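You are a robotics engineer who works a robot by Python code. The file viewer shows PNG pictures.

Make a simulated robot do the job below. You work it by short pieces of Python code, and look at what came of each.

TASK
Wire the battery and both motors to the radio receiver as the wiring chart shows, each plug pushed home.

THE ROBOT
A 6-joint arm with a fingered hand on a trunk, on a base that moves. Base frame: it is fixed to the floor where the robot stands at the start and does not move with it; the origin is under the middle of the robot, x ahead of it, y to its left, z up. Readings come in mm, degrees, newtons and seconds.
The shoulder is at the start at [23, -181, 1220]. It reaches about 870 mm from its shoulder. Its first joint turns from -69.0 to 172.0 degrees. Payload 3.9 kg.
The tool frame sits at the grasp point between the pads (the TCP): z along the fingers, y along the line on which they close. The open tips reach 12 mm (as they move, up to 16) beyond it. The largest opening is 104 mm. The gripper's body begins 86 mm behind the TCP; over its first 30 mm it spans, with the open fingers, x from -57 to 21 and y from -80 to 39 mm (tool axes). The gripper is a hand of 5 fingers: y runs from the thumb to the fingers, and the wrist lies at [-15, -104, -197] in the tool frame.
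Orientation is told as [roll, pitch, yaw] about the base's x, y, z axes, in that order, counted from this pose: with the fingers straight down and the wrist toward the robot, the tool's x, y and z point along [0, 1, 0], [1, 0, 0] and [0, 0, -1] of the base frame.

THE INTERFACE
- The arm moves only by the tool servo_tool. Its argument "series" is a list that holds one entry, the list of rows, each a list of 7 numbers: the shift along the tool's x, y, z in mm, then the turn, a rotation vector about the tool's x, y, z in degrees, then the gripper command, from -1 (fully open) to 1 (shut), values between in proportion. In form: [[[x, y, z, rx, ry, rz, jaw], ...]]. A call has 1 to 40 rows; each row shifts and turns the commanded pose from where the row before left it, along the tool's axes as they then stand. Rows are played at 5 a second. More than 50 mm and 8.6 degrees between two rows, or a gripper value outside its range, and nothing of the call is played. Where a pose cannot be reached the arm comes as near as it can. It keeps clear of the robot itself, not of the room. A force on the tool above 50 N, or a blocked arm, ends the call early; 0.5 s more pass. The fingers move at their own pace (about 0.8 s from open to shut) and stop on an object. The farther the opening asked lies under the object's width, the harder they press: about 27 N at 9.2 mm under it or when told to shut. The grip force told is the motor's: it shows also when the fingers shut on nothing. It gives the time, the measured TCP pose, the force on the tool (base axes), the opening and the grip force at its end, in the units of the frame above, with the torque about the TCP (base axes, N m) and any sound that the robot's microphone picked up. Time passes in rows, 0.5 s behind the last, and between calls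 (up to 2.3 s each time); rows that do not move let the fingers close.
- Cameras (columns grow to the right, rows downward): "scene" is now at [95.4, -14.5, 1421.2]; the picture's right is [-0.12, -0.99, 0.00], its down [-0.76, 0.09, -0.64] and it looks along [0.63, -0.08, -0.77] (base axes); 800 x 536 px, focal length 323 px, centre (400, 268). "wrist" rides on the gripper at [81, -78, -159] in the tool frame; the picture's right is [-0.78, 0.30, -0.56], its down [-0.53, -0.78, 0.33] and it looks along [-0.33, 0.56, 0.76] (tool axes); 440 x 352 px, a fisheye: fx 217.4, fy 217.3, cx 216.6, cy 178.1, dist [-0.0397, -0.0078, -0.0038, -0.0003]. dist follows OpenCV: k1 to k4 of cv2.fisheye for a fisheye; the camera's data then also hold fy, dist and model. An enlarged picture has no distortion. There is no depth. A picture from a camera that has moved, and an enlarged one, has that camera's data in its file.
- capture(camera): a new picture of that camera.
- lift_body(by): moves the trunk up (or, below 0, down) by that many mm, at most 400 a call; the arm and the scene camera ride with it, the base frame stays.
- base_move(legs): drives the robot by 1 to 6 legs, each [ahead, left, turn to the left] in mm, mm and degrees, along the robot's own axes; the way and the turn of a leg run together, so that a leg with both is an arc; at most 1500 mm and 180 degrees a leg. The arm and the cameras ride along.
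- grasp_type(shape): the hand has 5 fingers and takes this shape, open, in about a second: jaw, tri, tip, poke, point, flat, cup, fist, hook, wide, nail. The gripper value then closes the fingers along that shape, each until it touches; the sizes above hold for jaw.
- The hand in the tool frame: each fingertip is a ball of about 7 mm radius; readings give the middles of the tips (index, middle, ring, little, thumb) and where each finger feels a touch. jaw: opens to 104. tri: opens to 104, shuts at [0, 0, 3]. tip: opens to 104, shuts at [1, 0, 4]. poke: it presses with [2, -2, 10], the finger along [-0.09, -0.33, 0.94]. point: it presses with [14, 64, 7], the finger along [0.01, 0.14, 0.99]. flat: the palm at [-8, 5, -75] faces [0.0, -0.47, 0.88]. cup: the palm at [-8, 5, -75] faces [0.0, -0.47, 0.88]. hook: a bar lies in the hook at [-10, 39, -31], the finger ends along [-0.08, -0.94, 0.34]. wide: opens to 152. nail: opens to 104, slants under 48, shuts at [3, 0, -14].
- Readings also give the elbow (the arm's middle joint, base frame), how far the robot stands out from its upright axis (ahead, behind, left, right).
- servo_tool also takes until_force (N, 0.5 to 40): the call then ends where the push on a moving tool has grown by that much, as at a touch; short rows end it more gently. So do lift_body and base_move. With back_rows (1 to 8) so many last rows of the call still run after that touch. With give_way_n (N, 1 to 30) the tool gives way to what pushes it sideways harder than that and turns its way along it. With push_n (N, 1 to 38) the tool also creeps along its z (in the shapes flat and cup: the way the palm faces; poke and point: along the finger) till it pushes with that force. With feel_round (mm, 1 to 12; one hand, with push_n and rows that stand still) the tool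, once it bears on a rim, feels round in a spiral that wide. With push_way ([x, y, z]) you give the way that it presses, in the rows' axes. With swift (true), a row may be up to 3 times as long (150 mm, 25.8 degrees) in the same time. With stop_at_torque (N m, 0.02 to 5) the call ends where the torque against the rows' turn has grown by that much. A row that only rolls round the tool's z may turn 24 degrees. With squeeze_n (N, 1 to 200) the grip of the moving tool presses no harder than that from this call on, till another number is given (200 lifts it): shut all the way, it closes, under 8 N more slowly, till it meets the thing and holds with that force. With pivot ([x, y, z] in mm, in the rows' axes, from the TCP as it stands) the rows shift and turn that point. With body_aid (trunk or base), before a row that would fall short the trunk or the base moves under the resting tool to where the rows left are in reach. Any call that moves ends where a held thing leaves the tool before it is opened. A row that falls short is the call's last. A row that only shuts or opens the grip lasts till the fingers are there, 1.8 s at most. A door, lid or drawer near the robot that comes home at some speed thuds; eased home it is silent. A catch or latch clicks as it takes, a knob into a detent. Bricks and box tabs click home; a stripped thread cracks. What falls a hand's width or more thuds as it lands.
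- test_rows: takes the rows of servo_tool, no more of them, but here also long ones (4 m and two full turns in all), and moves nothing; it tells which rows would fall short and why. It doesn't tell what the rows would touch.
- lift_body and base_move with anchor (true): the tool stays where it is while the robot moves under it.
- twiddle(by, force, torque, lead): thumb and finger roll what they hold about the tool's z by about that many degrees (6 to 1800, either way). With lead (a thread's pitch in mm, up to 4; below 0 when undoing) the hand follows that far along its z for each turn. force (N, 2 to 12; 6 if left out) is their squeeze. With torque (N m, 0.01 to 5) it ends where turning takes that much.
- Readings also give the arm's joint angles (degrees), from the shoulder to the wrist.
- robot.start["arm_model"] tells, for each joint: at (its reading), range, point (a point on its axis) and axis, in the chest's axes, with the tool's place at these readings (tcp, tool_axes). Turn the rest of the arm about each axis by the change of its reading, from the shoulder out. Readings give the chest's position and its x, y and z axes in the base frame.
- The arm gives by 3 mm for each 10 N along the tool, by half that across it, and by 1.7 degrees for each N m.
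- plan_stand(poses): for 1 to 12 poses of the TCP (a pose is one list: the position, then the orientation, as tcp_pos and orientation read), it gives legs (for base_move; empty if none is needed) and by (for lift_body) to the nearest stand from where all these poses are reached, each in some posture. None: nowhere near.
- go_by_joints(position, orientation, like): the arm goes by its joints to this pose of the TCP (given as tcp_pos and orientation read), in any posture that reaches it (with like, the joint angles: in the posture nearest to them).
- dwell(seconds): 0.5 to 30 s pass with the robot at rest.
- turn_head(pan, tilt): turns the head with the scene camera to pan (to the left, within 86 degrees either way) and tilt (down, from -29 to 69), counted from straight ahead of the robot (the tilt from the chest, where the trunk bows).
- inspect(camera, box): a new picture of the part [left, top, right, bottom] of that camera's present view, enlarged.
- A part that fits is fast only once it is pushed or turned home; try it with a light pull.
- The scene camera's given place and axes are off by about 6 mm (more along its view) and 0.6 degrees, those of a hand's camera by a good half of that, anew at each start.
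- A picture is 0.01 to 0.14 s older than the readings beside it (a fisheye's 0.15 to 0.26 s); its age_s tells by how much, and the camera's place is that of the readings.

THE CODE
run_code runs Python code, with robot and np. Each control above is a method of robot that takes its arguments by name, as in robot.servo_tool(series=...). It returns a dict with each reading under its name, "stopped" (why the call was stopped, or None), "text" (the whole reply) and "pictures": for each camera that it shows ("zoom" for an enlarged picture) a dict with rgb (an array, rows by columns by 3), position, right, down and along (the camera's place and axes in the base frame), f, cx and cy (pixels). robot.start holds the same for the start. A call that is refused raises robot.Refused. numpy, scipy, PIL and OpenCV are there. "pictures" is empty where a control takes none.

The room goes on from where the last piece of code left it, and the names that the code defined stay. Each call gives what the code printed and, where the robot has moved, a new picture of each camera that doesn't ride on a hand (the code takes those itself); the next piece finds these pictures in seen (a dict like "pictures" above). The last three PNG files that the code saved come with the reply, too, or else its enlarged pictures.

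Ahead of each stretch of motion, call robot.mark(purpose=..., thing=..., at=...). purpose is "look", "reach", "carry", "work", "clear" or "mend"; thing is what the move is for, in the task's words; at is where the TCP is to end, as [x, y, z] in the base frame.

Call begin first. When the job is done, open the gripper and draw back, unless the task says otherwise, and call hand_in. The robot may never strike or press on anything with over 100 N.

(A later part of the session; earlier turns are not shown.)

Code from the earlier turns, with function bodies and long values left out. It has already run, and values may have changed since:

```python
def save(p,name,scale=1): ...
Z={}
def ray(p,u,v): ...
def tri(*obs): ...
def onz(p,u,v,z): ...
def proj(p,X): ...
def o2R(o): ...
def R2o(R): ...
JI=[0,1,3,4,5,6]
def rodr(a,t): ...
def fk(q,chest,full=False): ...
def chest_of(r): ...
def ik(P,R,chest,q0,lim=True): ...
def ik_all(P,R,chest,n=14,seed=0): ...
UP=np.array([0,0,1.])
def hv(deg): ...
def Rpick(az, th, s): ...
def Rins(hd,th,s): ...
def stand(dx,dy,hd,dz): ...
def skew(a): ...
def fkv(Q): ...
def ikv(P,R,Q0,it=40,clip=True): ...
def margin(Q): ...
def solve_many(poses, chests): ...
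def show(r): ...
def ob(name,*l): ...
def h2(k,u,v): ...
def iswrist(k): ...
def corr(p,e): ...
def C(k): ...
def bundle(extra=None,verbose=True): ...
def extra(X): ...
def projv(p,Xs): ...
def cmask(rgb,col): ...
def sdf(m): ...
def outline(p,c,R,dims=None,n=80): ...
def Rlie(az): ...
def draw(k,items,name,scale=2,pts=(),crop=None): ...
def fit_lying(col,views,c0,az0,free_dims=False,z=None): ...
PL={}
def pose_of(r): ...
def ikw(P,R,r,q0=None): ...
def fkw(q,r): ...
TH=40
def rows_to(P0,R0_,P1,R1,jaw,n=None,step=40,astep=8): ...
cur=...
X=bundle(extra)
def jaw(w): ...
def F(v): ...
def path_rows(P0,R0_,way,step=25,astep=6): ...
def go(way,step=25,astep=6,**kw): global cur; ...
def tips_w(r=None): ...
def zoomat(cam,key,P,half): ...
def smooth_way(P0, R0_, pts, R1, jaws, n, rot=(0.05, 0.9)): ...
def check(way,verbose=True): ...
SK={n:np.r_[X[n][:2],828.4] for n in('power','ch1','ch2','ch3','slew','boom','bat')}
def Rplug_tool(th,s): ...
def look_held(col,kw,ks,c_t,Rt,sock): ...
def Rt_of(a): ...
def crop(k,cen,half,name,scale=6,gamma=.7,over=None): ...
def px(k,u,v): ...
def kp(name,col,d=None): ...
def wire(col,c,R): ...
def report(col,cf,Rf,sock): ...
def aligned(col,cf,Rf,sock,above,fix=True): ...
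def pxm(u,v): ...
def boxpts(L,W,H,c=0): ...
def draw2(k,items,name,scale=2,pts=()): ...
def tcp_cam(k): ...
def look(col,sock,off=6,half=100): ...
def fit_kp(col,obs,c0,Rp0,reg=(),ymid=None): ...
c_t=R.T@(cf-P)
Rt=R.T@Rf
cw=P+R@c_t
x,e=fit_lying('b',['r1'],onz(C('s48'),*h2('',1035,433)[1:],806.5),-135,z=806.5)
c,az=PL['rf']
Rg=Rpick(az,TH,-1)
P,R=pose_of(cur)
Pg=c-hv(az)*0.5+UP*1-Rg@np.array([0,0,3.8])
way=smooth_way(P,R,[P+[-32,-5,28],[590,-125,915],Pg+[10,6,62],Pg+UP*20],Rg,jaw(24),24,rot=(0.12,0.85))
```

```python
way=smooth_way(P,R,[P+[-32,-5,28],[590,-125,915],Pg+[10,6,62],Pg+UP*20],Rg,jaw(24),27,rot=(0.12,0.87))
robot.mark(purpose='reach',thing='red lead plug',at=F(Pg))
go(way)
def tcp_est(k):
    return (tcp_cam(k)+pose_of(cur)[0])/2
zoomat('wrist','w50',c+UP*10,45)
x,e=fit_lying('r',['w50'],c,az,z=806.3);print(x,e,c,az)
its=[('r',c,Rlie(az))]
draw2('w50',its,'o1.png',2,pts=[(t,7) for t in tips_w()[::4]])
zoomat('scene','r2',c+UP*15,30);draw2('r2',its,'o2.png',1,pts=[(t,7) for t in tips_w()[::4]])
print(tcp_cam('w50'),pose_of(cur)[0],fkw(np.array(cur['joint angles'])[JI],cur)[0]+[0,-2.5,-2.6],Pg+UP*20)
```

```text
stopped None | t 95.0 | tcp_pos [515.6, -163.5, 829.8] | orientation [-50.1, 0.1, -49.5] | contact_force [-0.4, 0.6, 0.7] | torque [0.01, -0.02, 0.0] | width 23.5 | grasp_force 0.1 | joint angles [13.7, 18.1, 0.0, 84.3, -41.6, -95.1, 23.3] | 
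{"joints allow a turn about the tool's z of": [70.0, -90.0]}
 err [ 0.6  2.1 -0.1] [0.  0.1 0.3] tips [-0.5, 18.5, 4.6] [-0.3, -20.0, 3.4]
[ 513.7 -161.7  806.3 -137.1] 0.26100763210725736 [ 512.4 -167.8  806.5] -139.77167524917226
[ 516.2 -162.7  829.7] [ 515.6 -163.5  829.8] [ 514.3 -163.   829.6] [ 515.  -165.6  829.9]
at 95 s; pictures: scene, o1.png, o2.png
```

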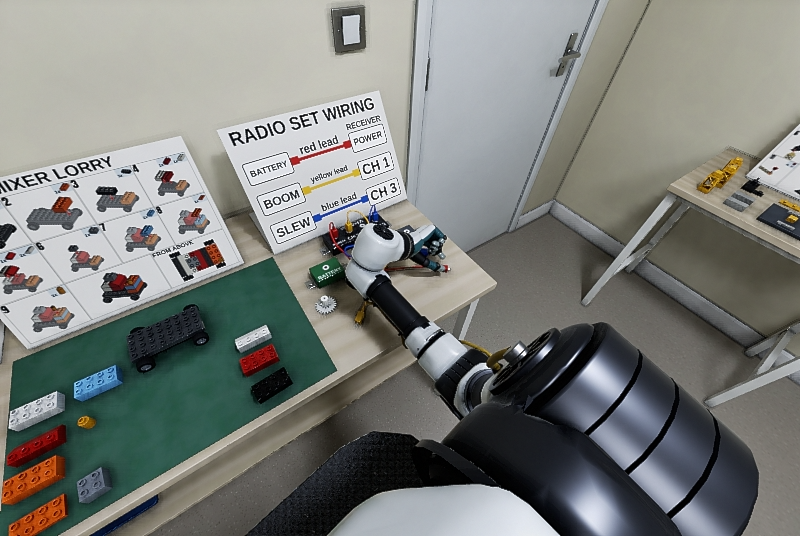

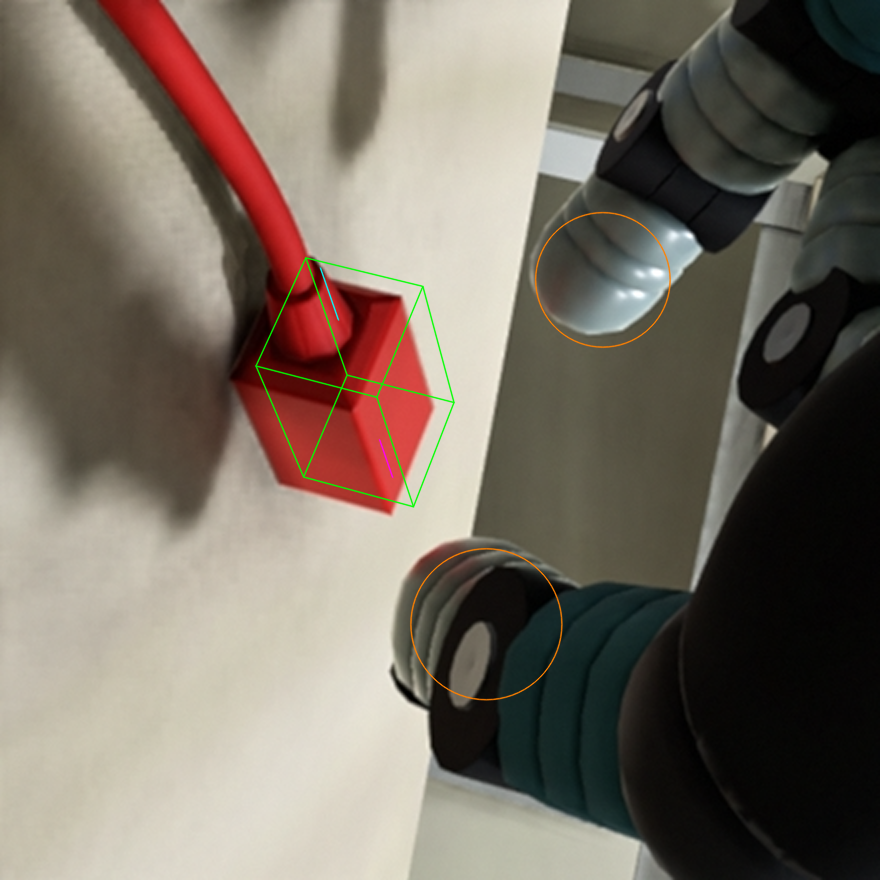

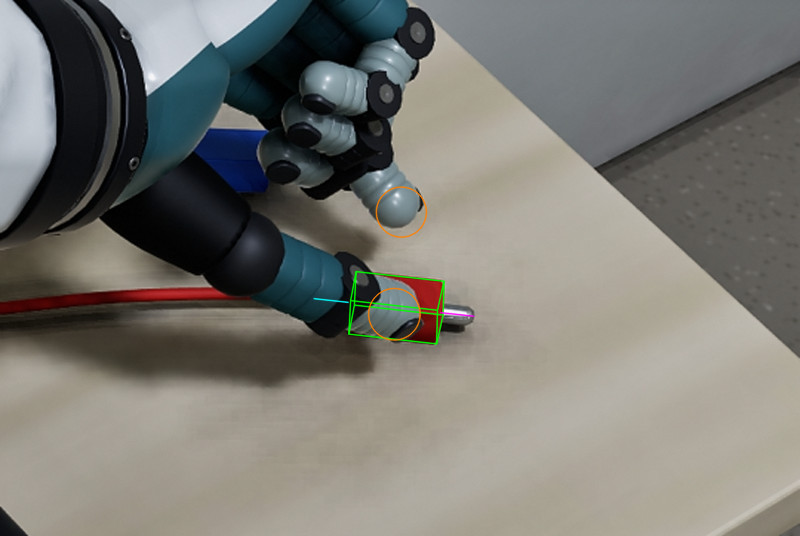

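```python
P,R=pose_of(cur)
d=np.array([-0.6,-1.8,0])
go([(P+d-UP*14,R,jaw(24),2),(P+d-UP*24,R,jaw(24),6)],until_force=2.5)
t_=cur.get('touch');P,R=pose_of(cur)
print('touch heights',[(P+R@np.array(t)).round(1) for t in t_ if t])
if cur['stopped'] and P[2]<812.5:
    go([(P+UP*.2,R,1,1),(P+UP*.2,R,1,2)])
zoomat('wrist','w51',c+UP*3,40);draw2('w51',its,'o1.png',2)
P,R=pose_of(cur)
a_t=Rplug_tool(TH,-1);Rt=Rt_of(a_t);c_t=np.array([2.5,-1.2,5.0])
Ri=Rins(80,TH,-1)
Phov=SK['bat']+UP*10-Ri@(c_t+a_t*22.3)
way=smooth_way(P,R,[P+[4,5,42],[595,-55,915],Phov+[-14,-16,35],Phov],Ri,1,24,rot=(0.15,0.92))
check(way)
```

```text
stopped stopped in row 8: the force on the tool changed by as much as was asked; the commanded pose now lies on the row's line, as far along as the tool got | t 97.2 | tcp_pos [514.2, -164.9, 810.2] | orientation [-50.1, 0.1, -49.5] | contact_force [-0.1, -0.4, 1.0] | torque [0.01, 0.02, -0.01] | width 26.3 | grasp_force 0.1 | joint angles [13.3, 17.7, 0.0, 81.2, -41.8, -92.5, 25.8] | 
{'touch': [[2.7, 20.7, 13.0], None, None, None, None], "joints allow a turn about the tool's z of": [80.0, -100.0], 'stopped in row 8': "the force on the tool changed by as much as was asked; the commanded pose now lies on the row's line, as far along as the tool got"}
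 err [-0.8  0.4  4.4] [0. 0. 0.] tips [-0.5, 18.5, 4.6] [-0.3, -20.0, 3.4]
touch heights [array([ 521.4, -186. ,  799.8])]
stopped None | t 98.4 | tcp_pos [516.7, -166.0, 810.4] | orientation [-50.0, 0.0, -49.5] | contact_force [-0.1, -0.5, 1.6] | torque [-0.05, 0.02, 0.0] | width 5.3 | grasp_force 27.5 | joint angles [13.3, 17.7, 0.0, 81.2, -41.9, -92.5, 25.8] | 
{'mean force': [0.79, -0.33, 2.39], 'touch': [[0.7, 7.0, 5.7], None, None, None, [-0.2, -7.8, 2.5]], "joints allow a turn about the tool's z of": [80.0, -100.0]}
 err [ 2.5 -1.1 -0. ] [-0.  -0.1 -0. ] tips [1.1, 9.8, 5.2] [0.9, -12.9, 2.6]
[[ 517. -166.  817.   14.   18.   81.  -41.  -93.   25.    0.  828.]
 [ 519. -164.  843.   14.   20.   87.  -38.  -96.   22.    0.  861.]
 [ 531. -145.  874.   13.   26.  101.  -19. -102.   21.    0.  943.]
 [ 561. -100.  901.   16.   29.  109.   -2. -106.   25.    0. 1013.]
 [ 603.  -45.  917.   20.   28.  112.   12. -105.   30.    0. 1061.]
 [ 645.    3.  916.   21.   28.  111.   25.  -96.   34.    0. 1079.]
 [ 673.   33.  899.   18.   31.  107.   40.  -80.   35.    0. 1067.]
 [ 685.   46.  876.   15.   35.  100.   59.  -62.   27.    0. 1033.]]
[ 689.   50.  863.   15.   33.   98.   58.  -62.   25.    0. 1019.]
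max row 24.0 5.2 margin 8.0 max dq 7.0
every row is in reach
at 98 s; pictures: scene, o1.png
```

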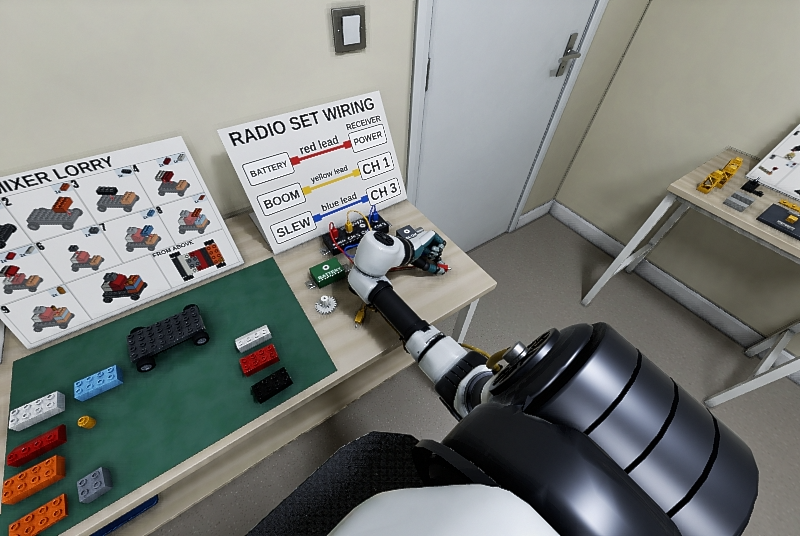

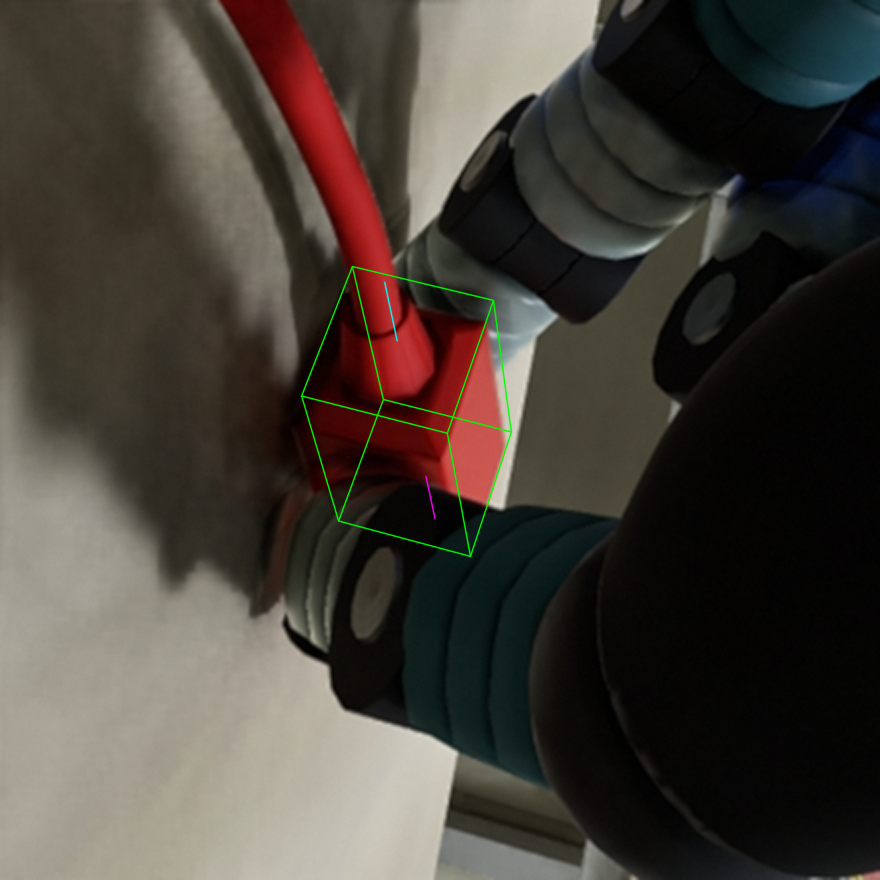

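```python
robot.mark(purpose='carry',thing='red lead plug to BATTERY',at=F(Phov-UP*19))
go(way[:15])
Z['s52']=robot.inspect(camera='scene',box=[290,195,470,335])['pictures']['zoom'];save(Z['s52'],'o2.png',1.5)
Z['w52']=robot.capture(camera='wrist')['pictures']['wrist'];save(Z['w52'],'o1.png',2)
```

```text
stopped None | t 102.0 | tcp_pos [631.2, -10.0, 919.4] | orientation [5.9, 8.0, -24.9] | contact_force [0.1, 0.3, 0.3] | torque [-0.03, -0.01, -0.02] | width 5.3 | grasp_force 12.1 | joint angles [21.4, 26.9, 0.0, 112.5, 19.6, -101.3, 33.3] | 
{'touch': [[1.2, 5.4, 3.3], None, None, None, [-0.4, -7.1, 2.6]], "joints allow a turn about the tool's z of": [40.0, -100.0]}
 err [-0.9  1.5  1.5] [ 0.2  0.2 -0.3] tips [1.1, 9.8, 5.2] [-0.2, -12.0, 2.7]
at 103 s; pictures: scene, o2.png, o1.png
```

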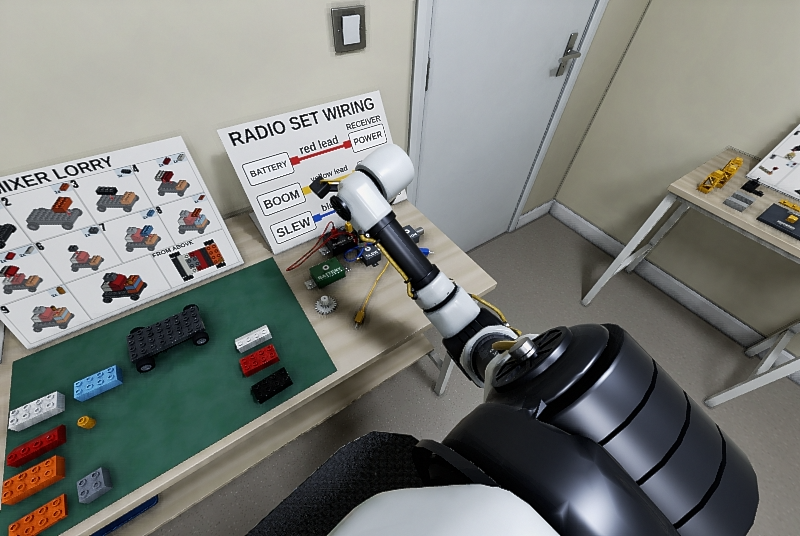

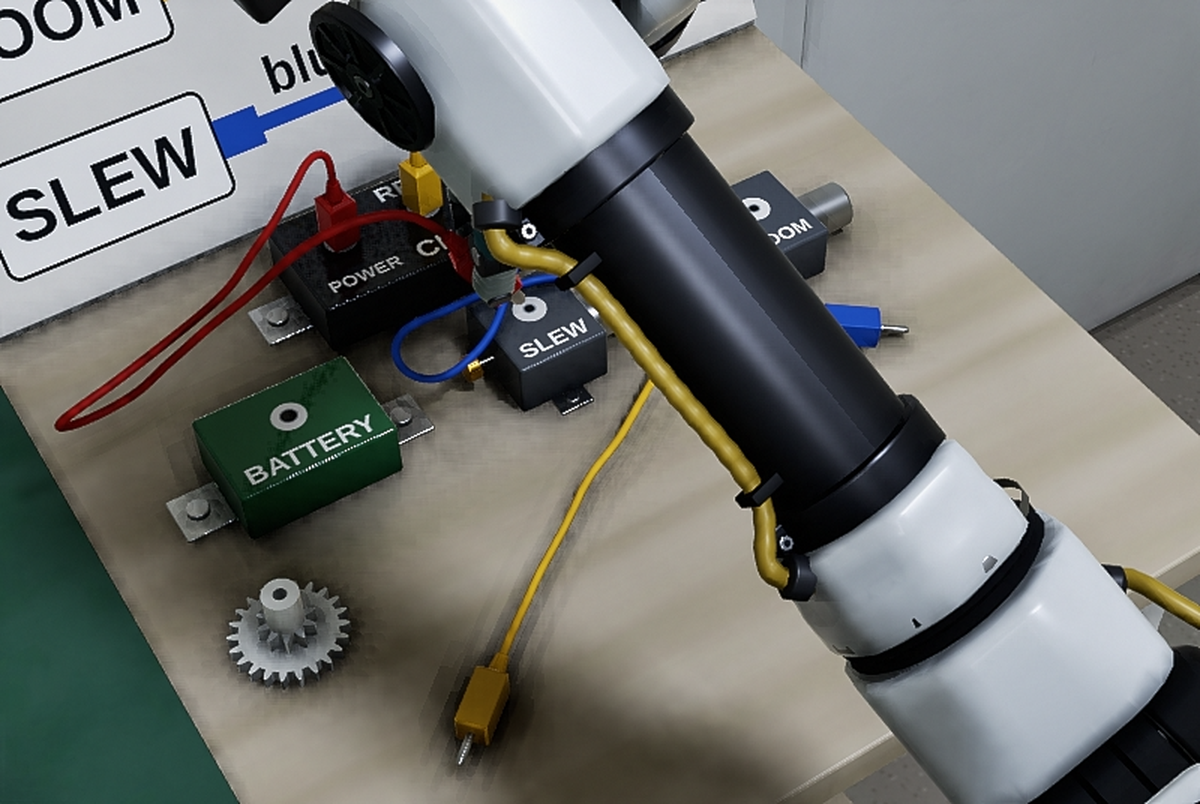

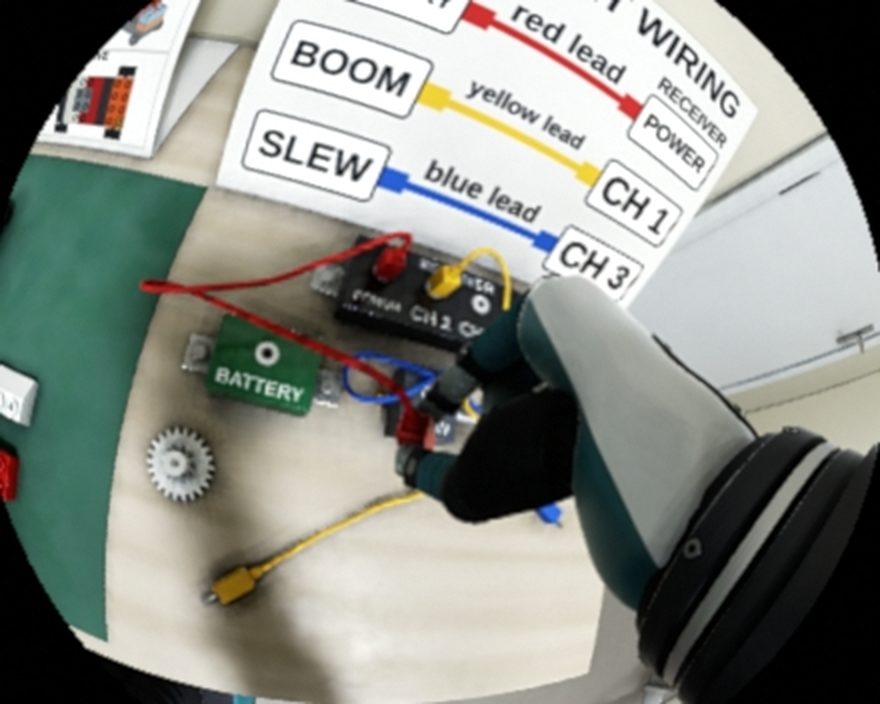

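```python
go(way[15:])
kw,ks,cw=look('r','bat',10,110)
Z['s53']=robot.inspect(camera='scene',box=[250,195,430,335])['pictures']['zoom'];save(Z['s53'],'o3.png',1)
```

```text
stopped None | t 105.2 | tcp_pos [689.6, 49.6, 862.0] | orientation [40.1, -0.4, -9.8] | contact_force [-0.1, 0.4, -1.1] | torque [0.02, 0.02, 0.01] | width 5.6 | grasp_force 11.8 | joint angles [14.4, 33.3, 0.0, 98.5, 58.0, -61.4, 25.5] | 
{'touch': [[2.1, 5.9, 4.3], None, None, None, [0.6, -6.7, 2.7]], "joints allow a turn about the tool's z of": [80.0, -80.0]}
 err [ 0.9 -0.5 -0.9] [ 0.  -0.4  0.2] tips [2.7, 10.5, 5.5] [1.1, -12.1, 2.7]
w35 s35 socket at [620.6 879.2]
at 105 s; pictures: scene, o1.png, o2.png, o3.png
```

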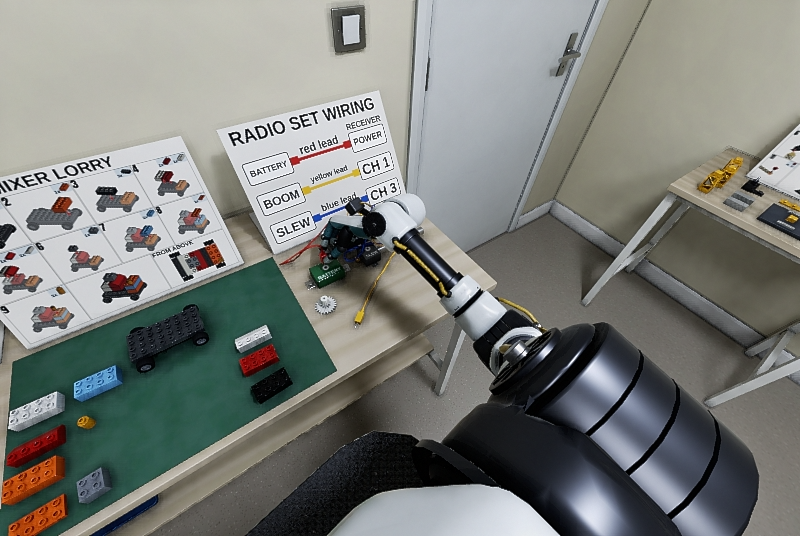

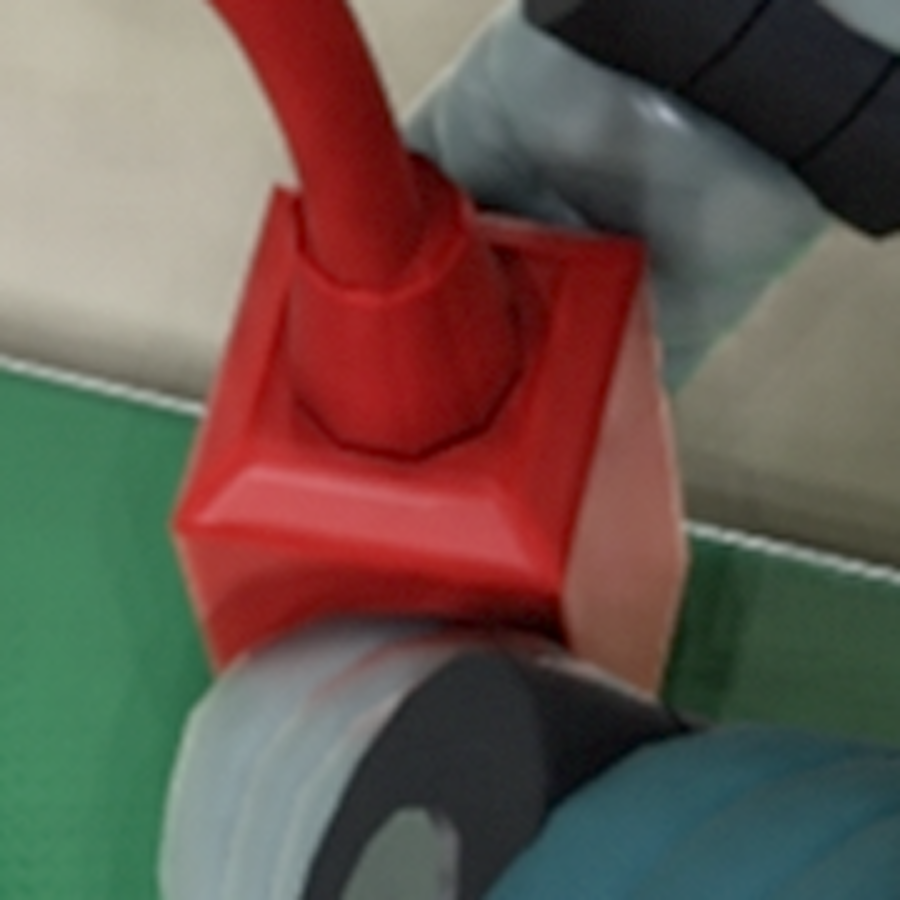

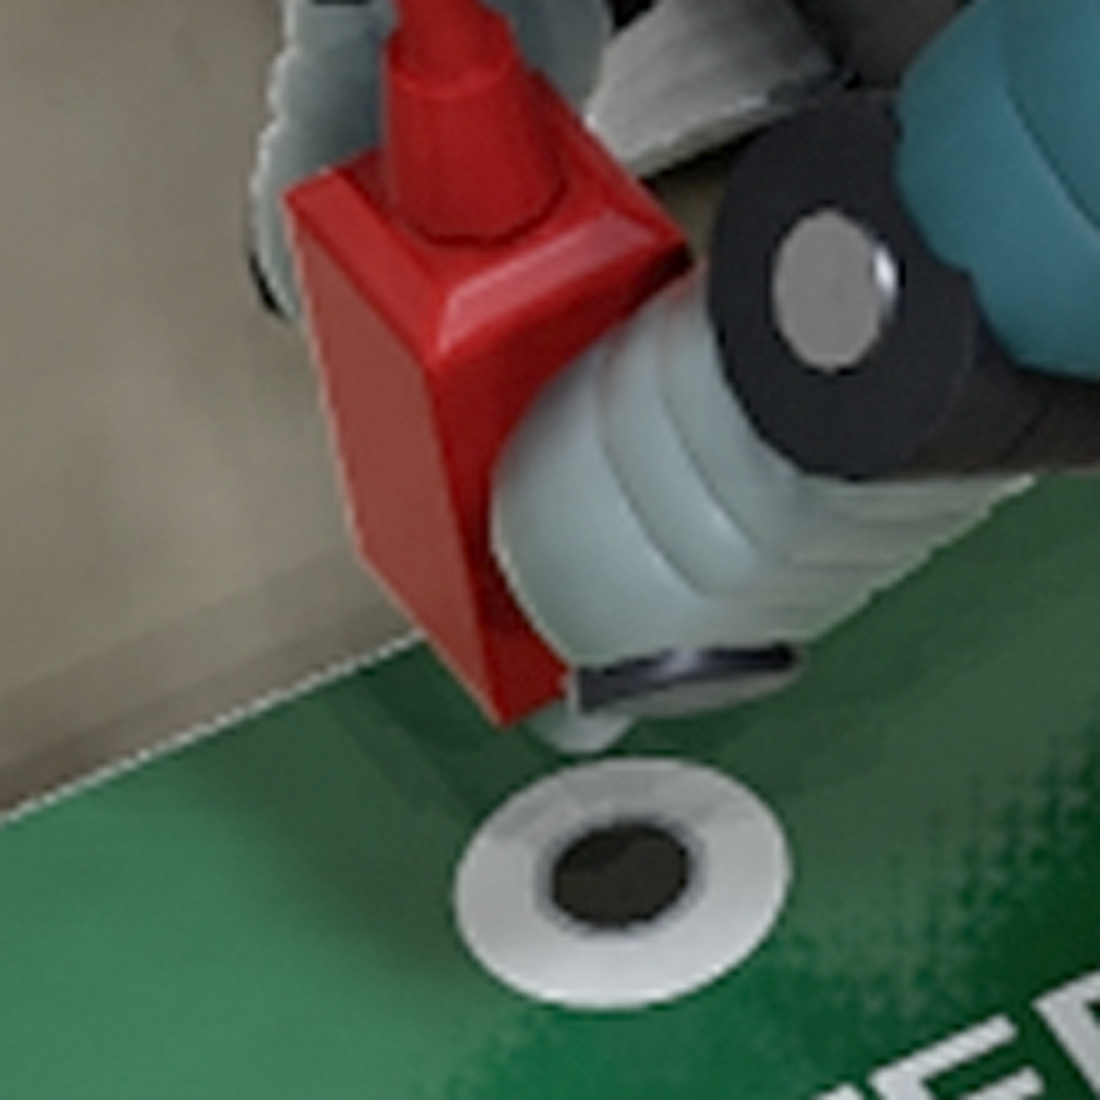

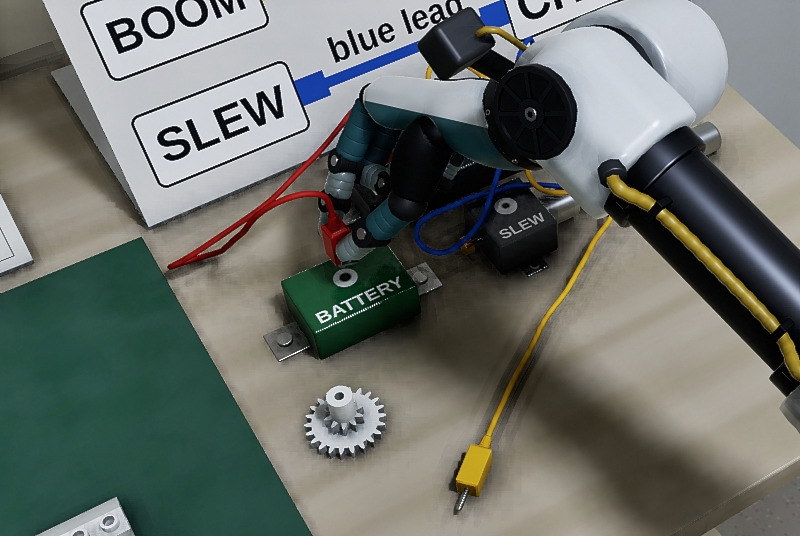

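```python
for n,a,b in(('batbolt',(92,203),(232,935)),('bat_fl',(141,93),(220,757)),('bat_nl',(111,216),(329,915))):
    Xw,e=tri((C('d'),*a),(C('j'),*h2('',*b)[1:]));print(n,Xw,e);SK[n]=Xw
SK['gear']=X['gear'].copy()
zoomat('wrist','w54',SK['bat']+[-22,22,0],58)
draw2('w54',[],'o1.png',2,pts=[(SK[n],1) for n in('batbolt','bat_fl','bat_nl','gear','bat')])
```

```text
batbolt [689.1 103.  806.7] [0.3, 0.3]
bat_fl [713.2  86.  826.3] [0.0, 0.0]
bat_nl [663.8  93.  827.8] [0.4, 0.4]
at 105 s; pictures: o1.png
```

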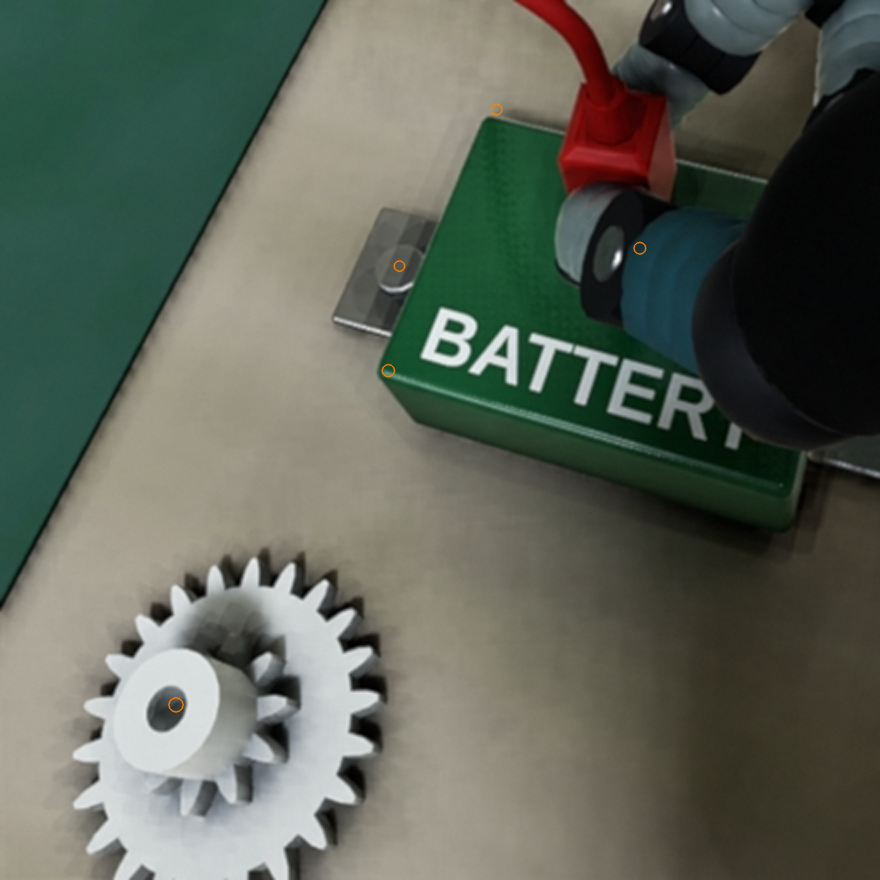

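```python
P,R=pose_of(cur)
obs=[(n,px(kw,u,v)) for n,u,v in[('r+-',277,183),('r++',645,239),('r-+',560,590),('r--',172,523),('f++',690,555),('boot',381,222)]]
obs+=[(n,px(ks,u,v)) for n,u,v in[('r+-',284,197),('r--',432,378),('r-+',694,255),('r++',541,72),('f--',501,727),('f+-',357,555),('boot',452,55),('ball',578,692)]]
reg=[('bat',px(ks,622,882)),('batbolt',h2('w54',398,266)),('bat_nl',h2('w54',383,371)),('gear',h2('w54',167,709))]
cf,Rf=fit_kp('r',obs,cw,R@Rt,reg);report('r',cf,Rf,'bat')
c_t=R.T@(cf-P);Rt=R.T@Rf
P1,R1=aligned('r',cf,Rf,'bat',3)
print(P1-P)
if np.linalg.norm((P1-P)[:2])<4:
    robot.mark(purpose='work',thing='red lead plug into BATTERY',at=F(P1-UP*12))
    go([(P1,R1,1,2),(P1-UP*8,R1,1,6)],until_force=3)
    kw,ks,cw=look('r','bat',8,110)
```

```text
fit [688.37  54.78 860.59   0.19  -1.67   4.74  -0.7    0.22   1.29   0.22   0.23   0.14  -0.3 ] rms 0.77 worst 2.7 15 sd [0.46 0.21 0.67 0.36 0.36 0.55]
tip [689.18  54.9  838.3 ] to socket [-0.82  0.42 -9.9 ] axis [ 0.04  0.01 -1.  ] tilt 2.1 in tool [ 2.84 -2.1   4.22] [-0.63  0.03  0.77]
[ 0.   0.5 -6.9]
stopped stopped in row 8: the force on the tool changed by as much as was asked; the commanded pose now lies on the row's line, as far along as the tool got | t 107.7 | tcp_pos [689.0, 49.4, 851.4] | orientation [39.4, 1.9, -9.8] | contact_force [2.0, 0.4, 0.9] | torque [0.03, -0.03, -0.02] | width 4.6 | grasp_force 23.2 | joint angles [15.5, 32.1, 0.0, 96.5, 57.0, -63.4, 25.0] | 
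{'touch': [[1.2, 6.6, 3.9], None, None, None, [1.2, -8.0, 3.6]], "joints allow a turn about the tool's z of": [90.0, -80.0], 'stopped in row 8': "the force on the tool changed by as much as was asked; the commanded pose now lies on the row's line, as far along as the tool got"}
 err [-0.6 -0.7  4.3] [0.  0.3 0. ] tips [0.8, 8.8, 4.2] [2.2, -11.9, 2.9]
w36 s36 socket at [569.8 746.8]
at 108 s; pictures: scene, o1.png, o2.png
```

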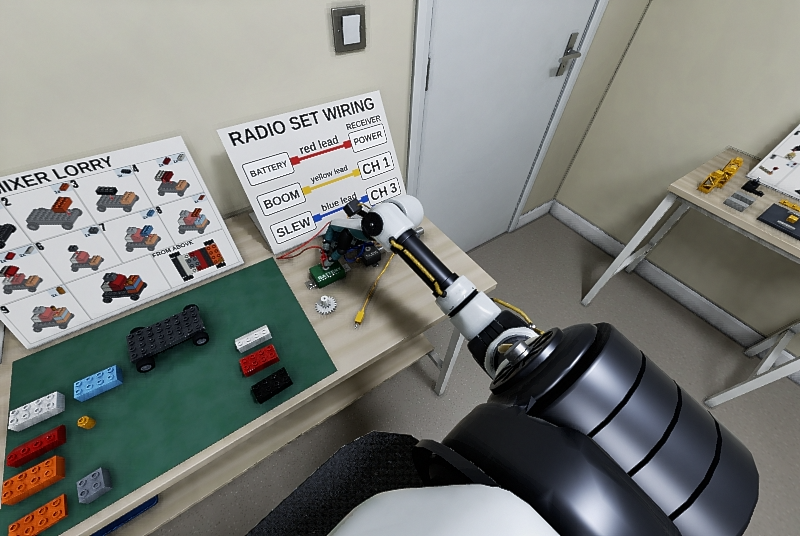

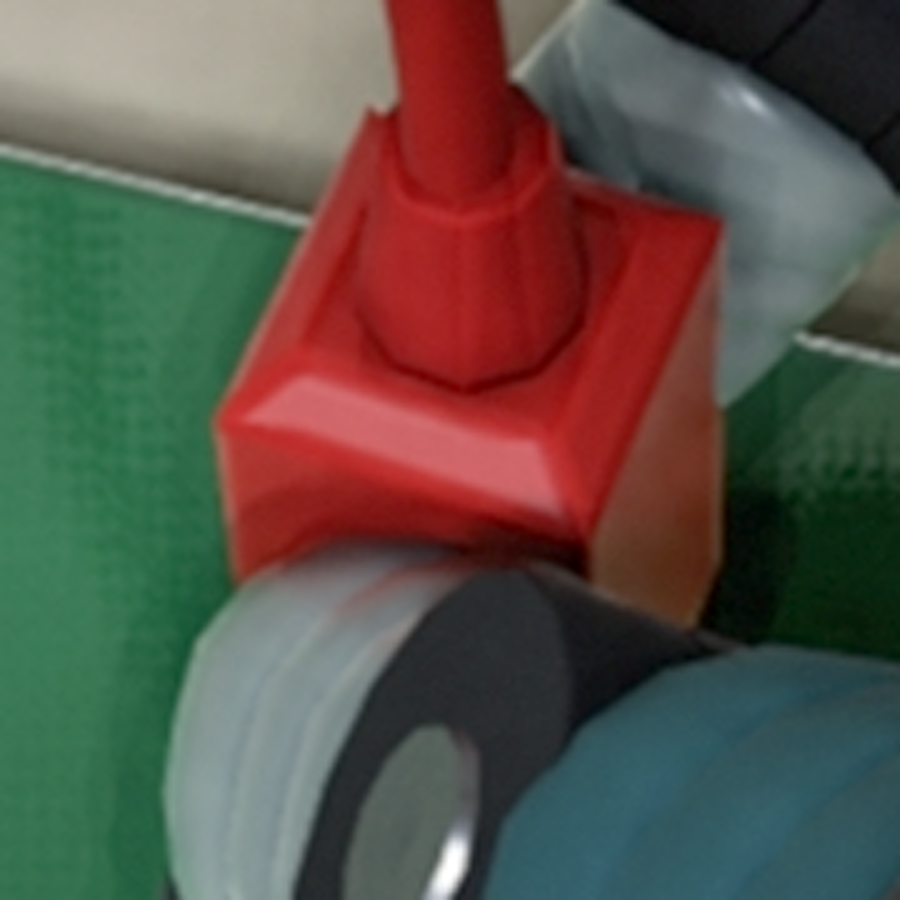

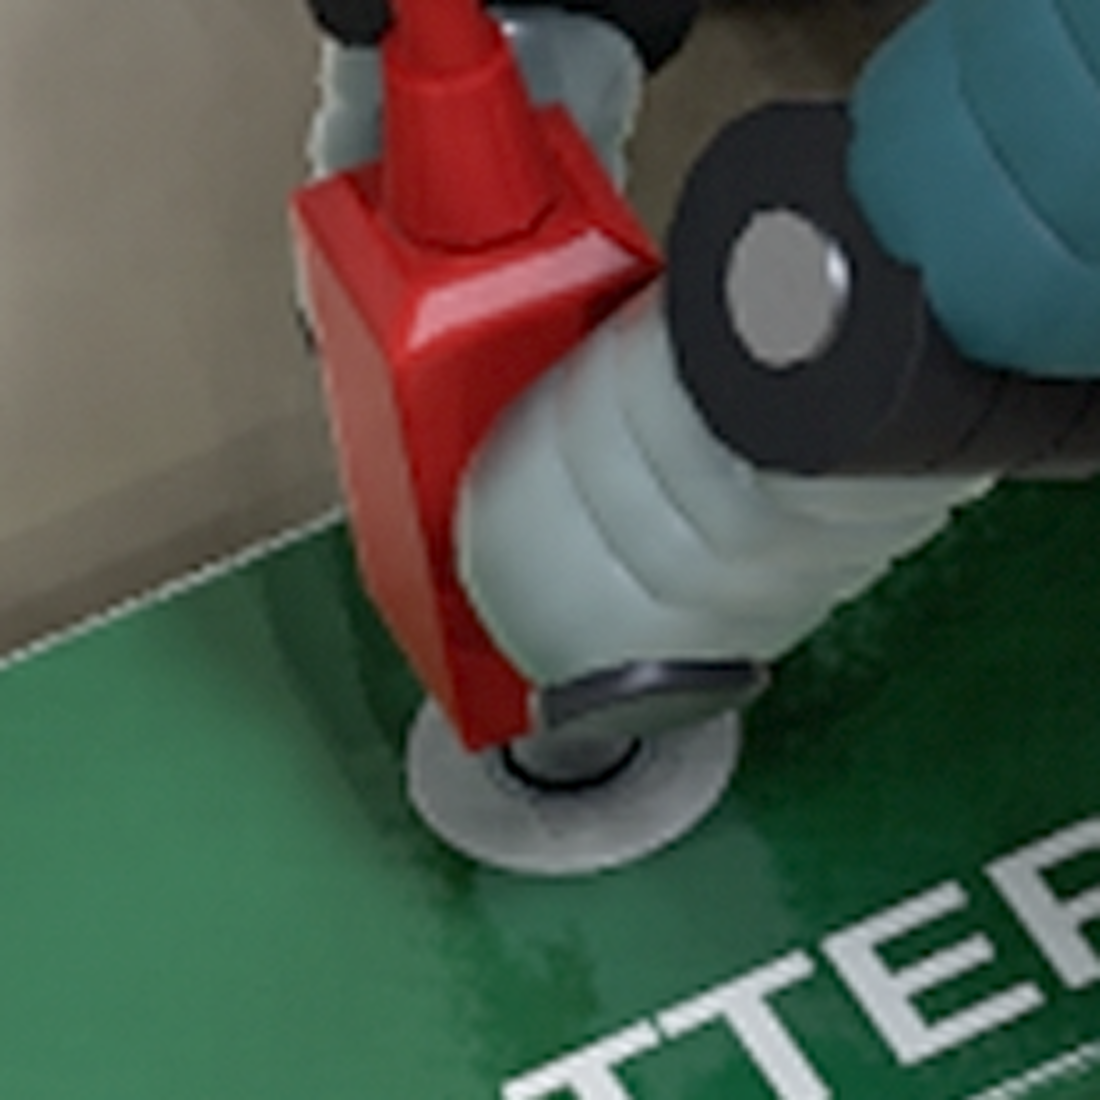

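```python
P,R=pose_of(cur)
obs=[(n,px(kw,u,v)) for n,u,v in[('r+-',370,107),('r++',722,217),('r-+',592,535),('r--',216,422),('f++',721,560),('boot',468,148)]]
obs+=[(n,px(ks,u,v)) for n,u,v in[('r+-',292,196),('r--',398,372),('r-+',665,268),('r++',560,102),('f--',470,751),('f+-',366,585),('boot',445,48)]]
cf,Rf=fit_kp('r',obs,cw,R@Rt,[('bat',px(ks,573,750))]);report('r',cf,Rf,'bat')
```

```text
fit [689.4   54.29 849.27   3.13   3.46  -7.32  -0.39  -0.13  -0.03  -0.09  -0.03  -0.08  -0.3 ] rms 0.51 worst 1.7 7 sd [1.35 0.68 1.6  0.36 0.41 0.56]
tip [688.01  55.61 827.05] to socket [ 0.35 -0.3   1.35] axis [-0.06  0.06 -1.  ] tilt 4.9 in tool [ 2.41 -0.37  4.76] [-0.6  -0.04  0.8 ]
at 108 s; pictures: none, as the robot has not moved
```

```python
P,R=pose_of(cur)
d=np.array([-1.2,1.2,0])
go([(P+d-UP*.5,R,1,1),(P+d-UP*20,R,1,10)],until_force=18)
kw,ks,cw=look('r','bat',4,100)
crop(ks,cw-UP*4,100,'o2.png',5,over=wire('r',SK['bat']+UP*14,R@Rt))
```

```text
stopped stopped in row 10: the force on the tool changed by as much as was asked; the commanded pose now lies on the row's line, as far along as the tool got | t 110.1 | tcp_pos [688.8, 49.3, 848.4] | orientation [39.4, 1.2, -9.9] | contact_force [-0.4, -0.8, 5.5] | torque [0.02, -0.04, 0.02] | width 3.7 | grasp_force 26.6 | joint angles [15.2, 31.6, 0.0, 96.2, 56.8, -62.5, 24.3] | 
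{'touch': [[1.0, 6.1, 4.4], None, None, None, [3.0, -6.7, 2.9]], "joints allow a turn about the tool's z of": [90.0, -80.0], 'stopped in row 10': "the force on the tool changed by as much as was asked; the commanded pose now lies on the row's line, as far along as the tool got"}
 err [ 1.  -1.3 17. ] [-0.1 -0.7 -0.1] tips [0.8, 8.8, 4.2] [2.8, -11.5, 3.5]
w37 s37 socket at [520.  709.6]
at 110 s; pictures: scene, o1.png, o2.png
```

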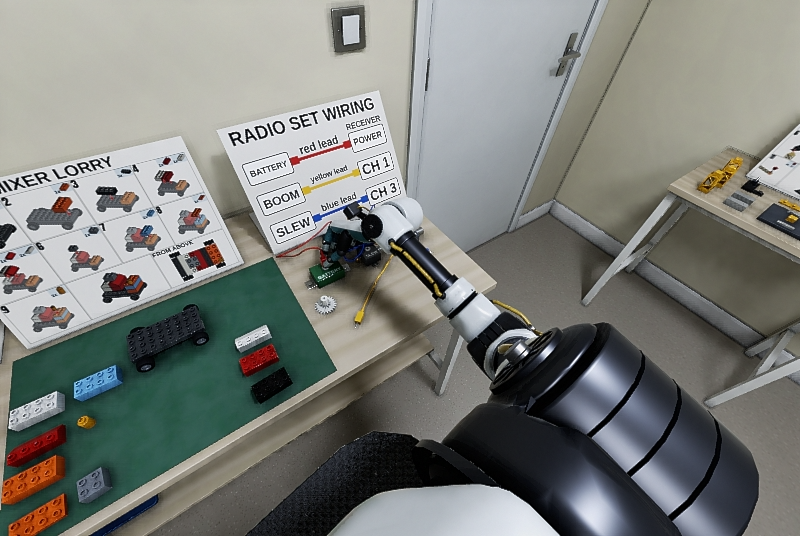

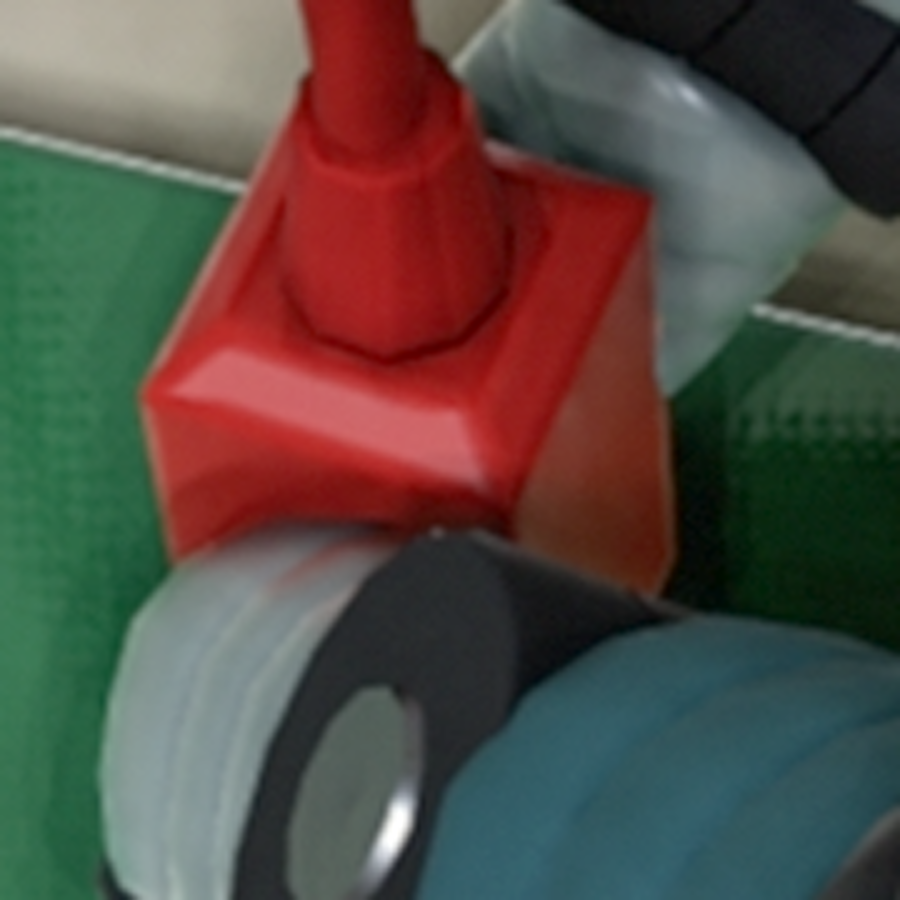

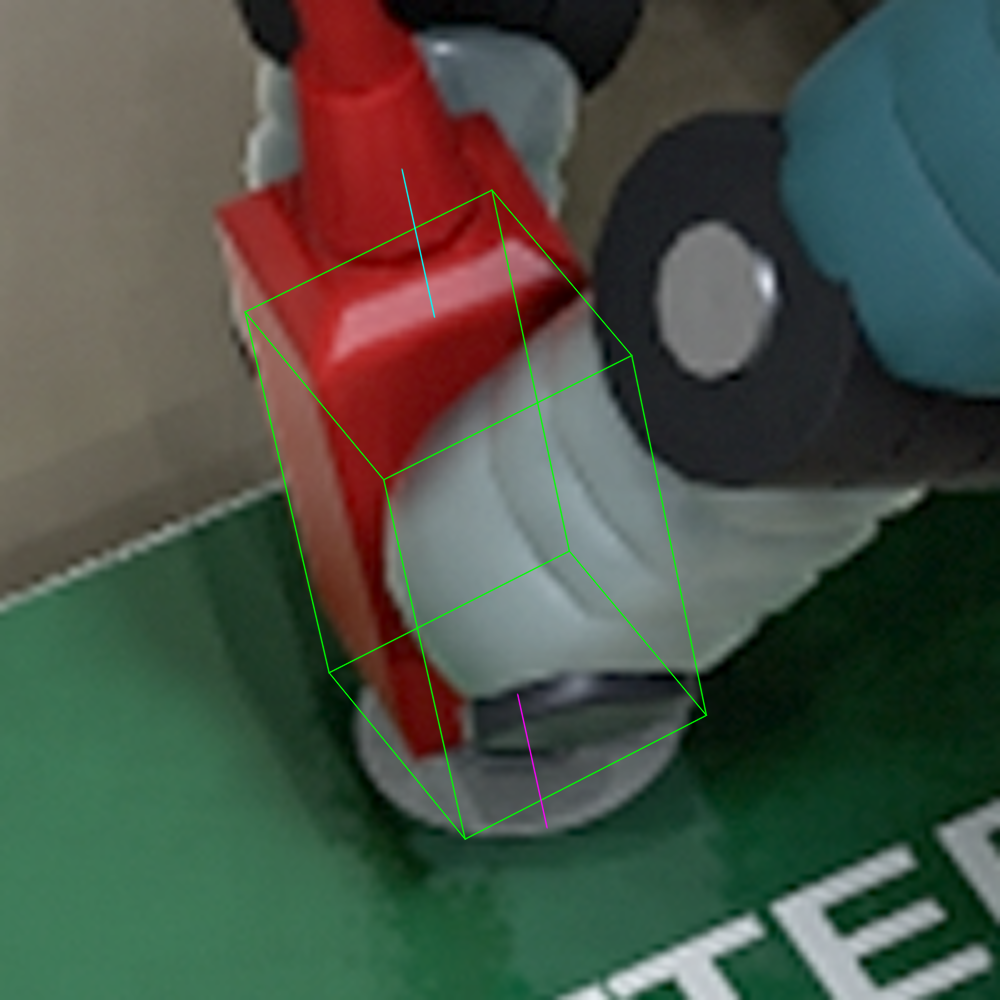

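```python
P,R=pose_of(cur)
obs=[(n,px(kw,u,v)) for n,u,v in[('r++',655,194),('r-+',512,510),('r--',140,396),('f++',675,553),('boot',385,110)]]
obs+=[(n,px(ks,u,v)) for n,u,v in[('r+-',214,212),('r--',320,385),('r-+',590,281),('r++',486,109),('f--',414,758),('f+-',312,600),('boot',356,62)]]
cf,Rf=fit_kp('r',obs,cw,R@Rt,[('bat',px(ks,522,712))]);report('r',cf,Rf,'bat')
def lean(cf,Rf,sock,zp=None):
    # slide along the scene ray till the axis passes through the hole; report the offset of the body's middle
    o=C(ks)['position'];u=(cf-o)/np.linalg.norm(cf-o);best=None
    for s in np.linspace(-4,4,81):
        c_=cf+u*s;h=c_+Rf[:,0]*(SK[sock][2]-c_[2])/Rf[2,0];e=np.linalg.norm(h-SK[sock])
        if best is None or e<best[0]: best=(e,s,c_)
    print('through hole: miss %.2f slide %.1f'%best[:2],'middle - socket',best[2]-SK[sock]);return best[2]-SK[sock]
off=lean(cf,Rf,'bat')
```

```text
fit [688.5   55.96 848.03   1.17   4.63  -7.9    0.06  -0.17   0.01  -0.08  -0.01  -0.05  -0.3 ] rms 0.52 worst 1.5 9 sd [1.44 0.72 1.73 0.38 0.4  0.62]
tip [686.88  56.48 825.79] to socket [ 1.49 -1.17  2.61] axis [-0.07  0.02 -1.  ] tilt 4.4 in tool [ 4.77 -1.43  4.44] [-0.63 -0.05  0.78]
through hole: miss 0.45 slide 2.2 middle - socket [ 1.5  0.  18. ]
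at 110 s; pictures: none, as the robot has not moved
```

```python
P,R=pose_of(cur)
d=np.array([-2.2,-0.3,0])
go([(P+d+UP*1,R,1,1),(P+d-UP*15,R,1,8)],until_force=20)
kw,ks,cw=look('r','bat',4,100)
crop(ks,cw-UP*4,100,'o2.png',5,over=wire('r',SK['bat']+UP*14,R@Rt))
```

```text
stopped None | t 112.2 | tcp_pos [687.8, 49.9, 841.6] | orientation [39.7, 0.7, -9.9] | contact_force [3.9, -1.9, 20.6] | torque [0.05, -0.18, 0.02] | width 4.0 | grasp_force 26.6 | joint angles [14.6, 31.6, 0.0, 95.6, 57.3, -61.1, 23.3] | 
{'touch': [[0.7, 5.6, 3.8], None, None, None, [3.3, -7.5, 2.8]], "joints allow a turn about the tool's z of": [90.0, -70.0], 'heard': 'snap'}
 err [1.2 0.9 8.2] [ 0.2 -0.5 -0. ] tips [1.2, 10.3, 3.8] [4.4, -10.9, 2.8]
w38 s38 socket at [498.8 593. ]
at 112 s; pictures: scene, o1.png, o2.png
```

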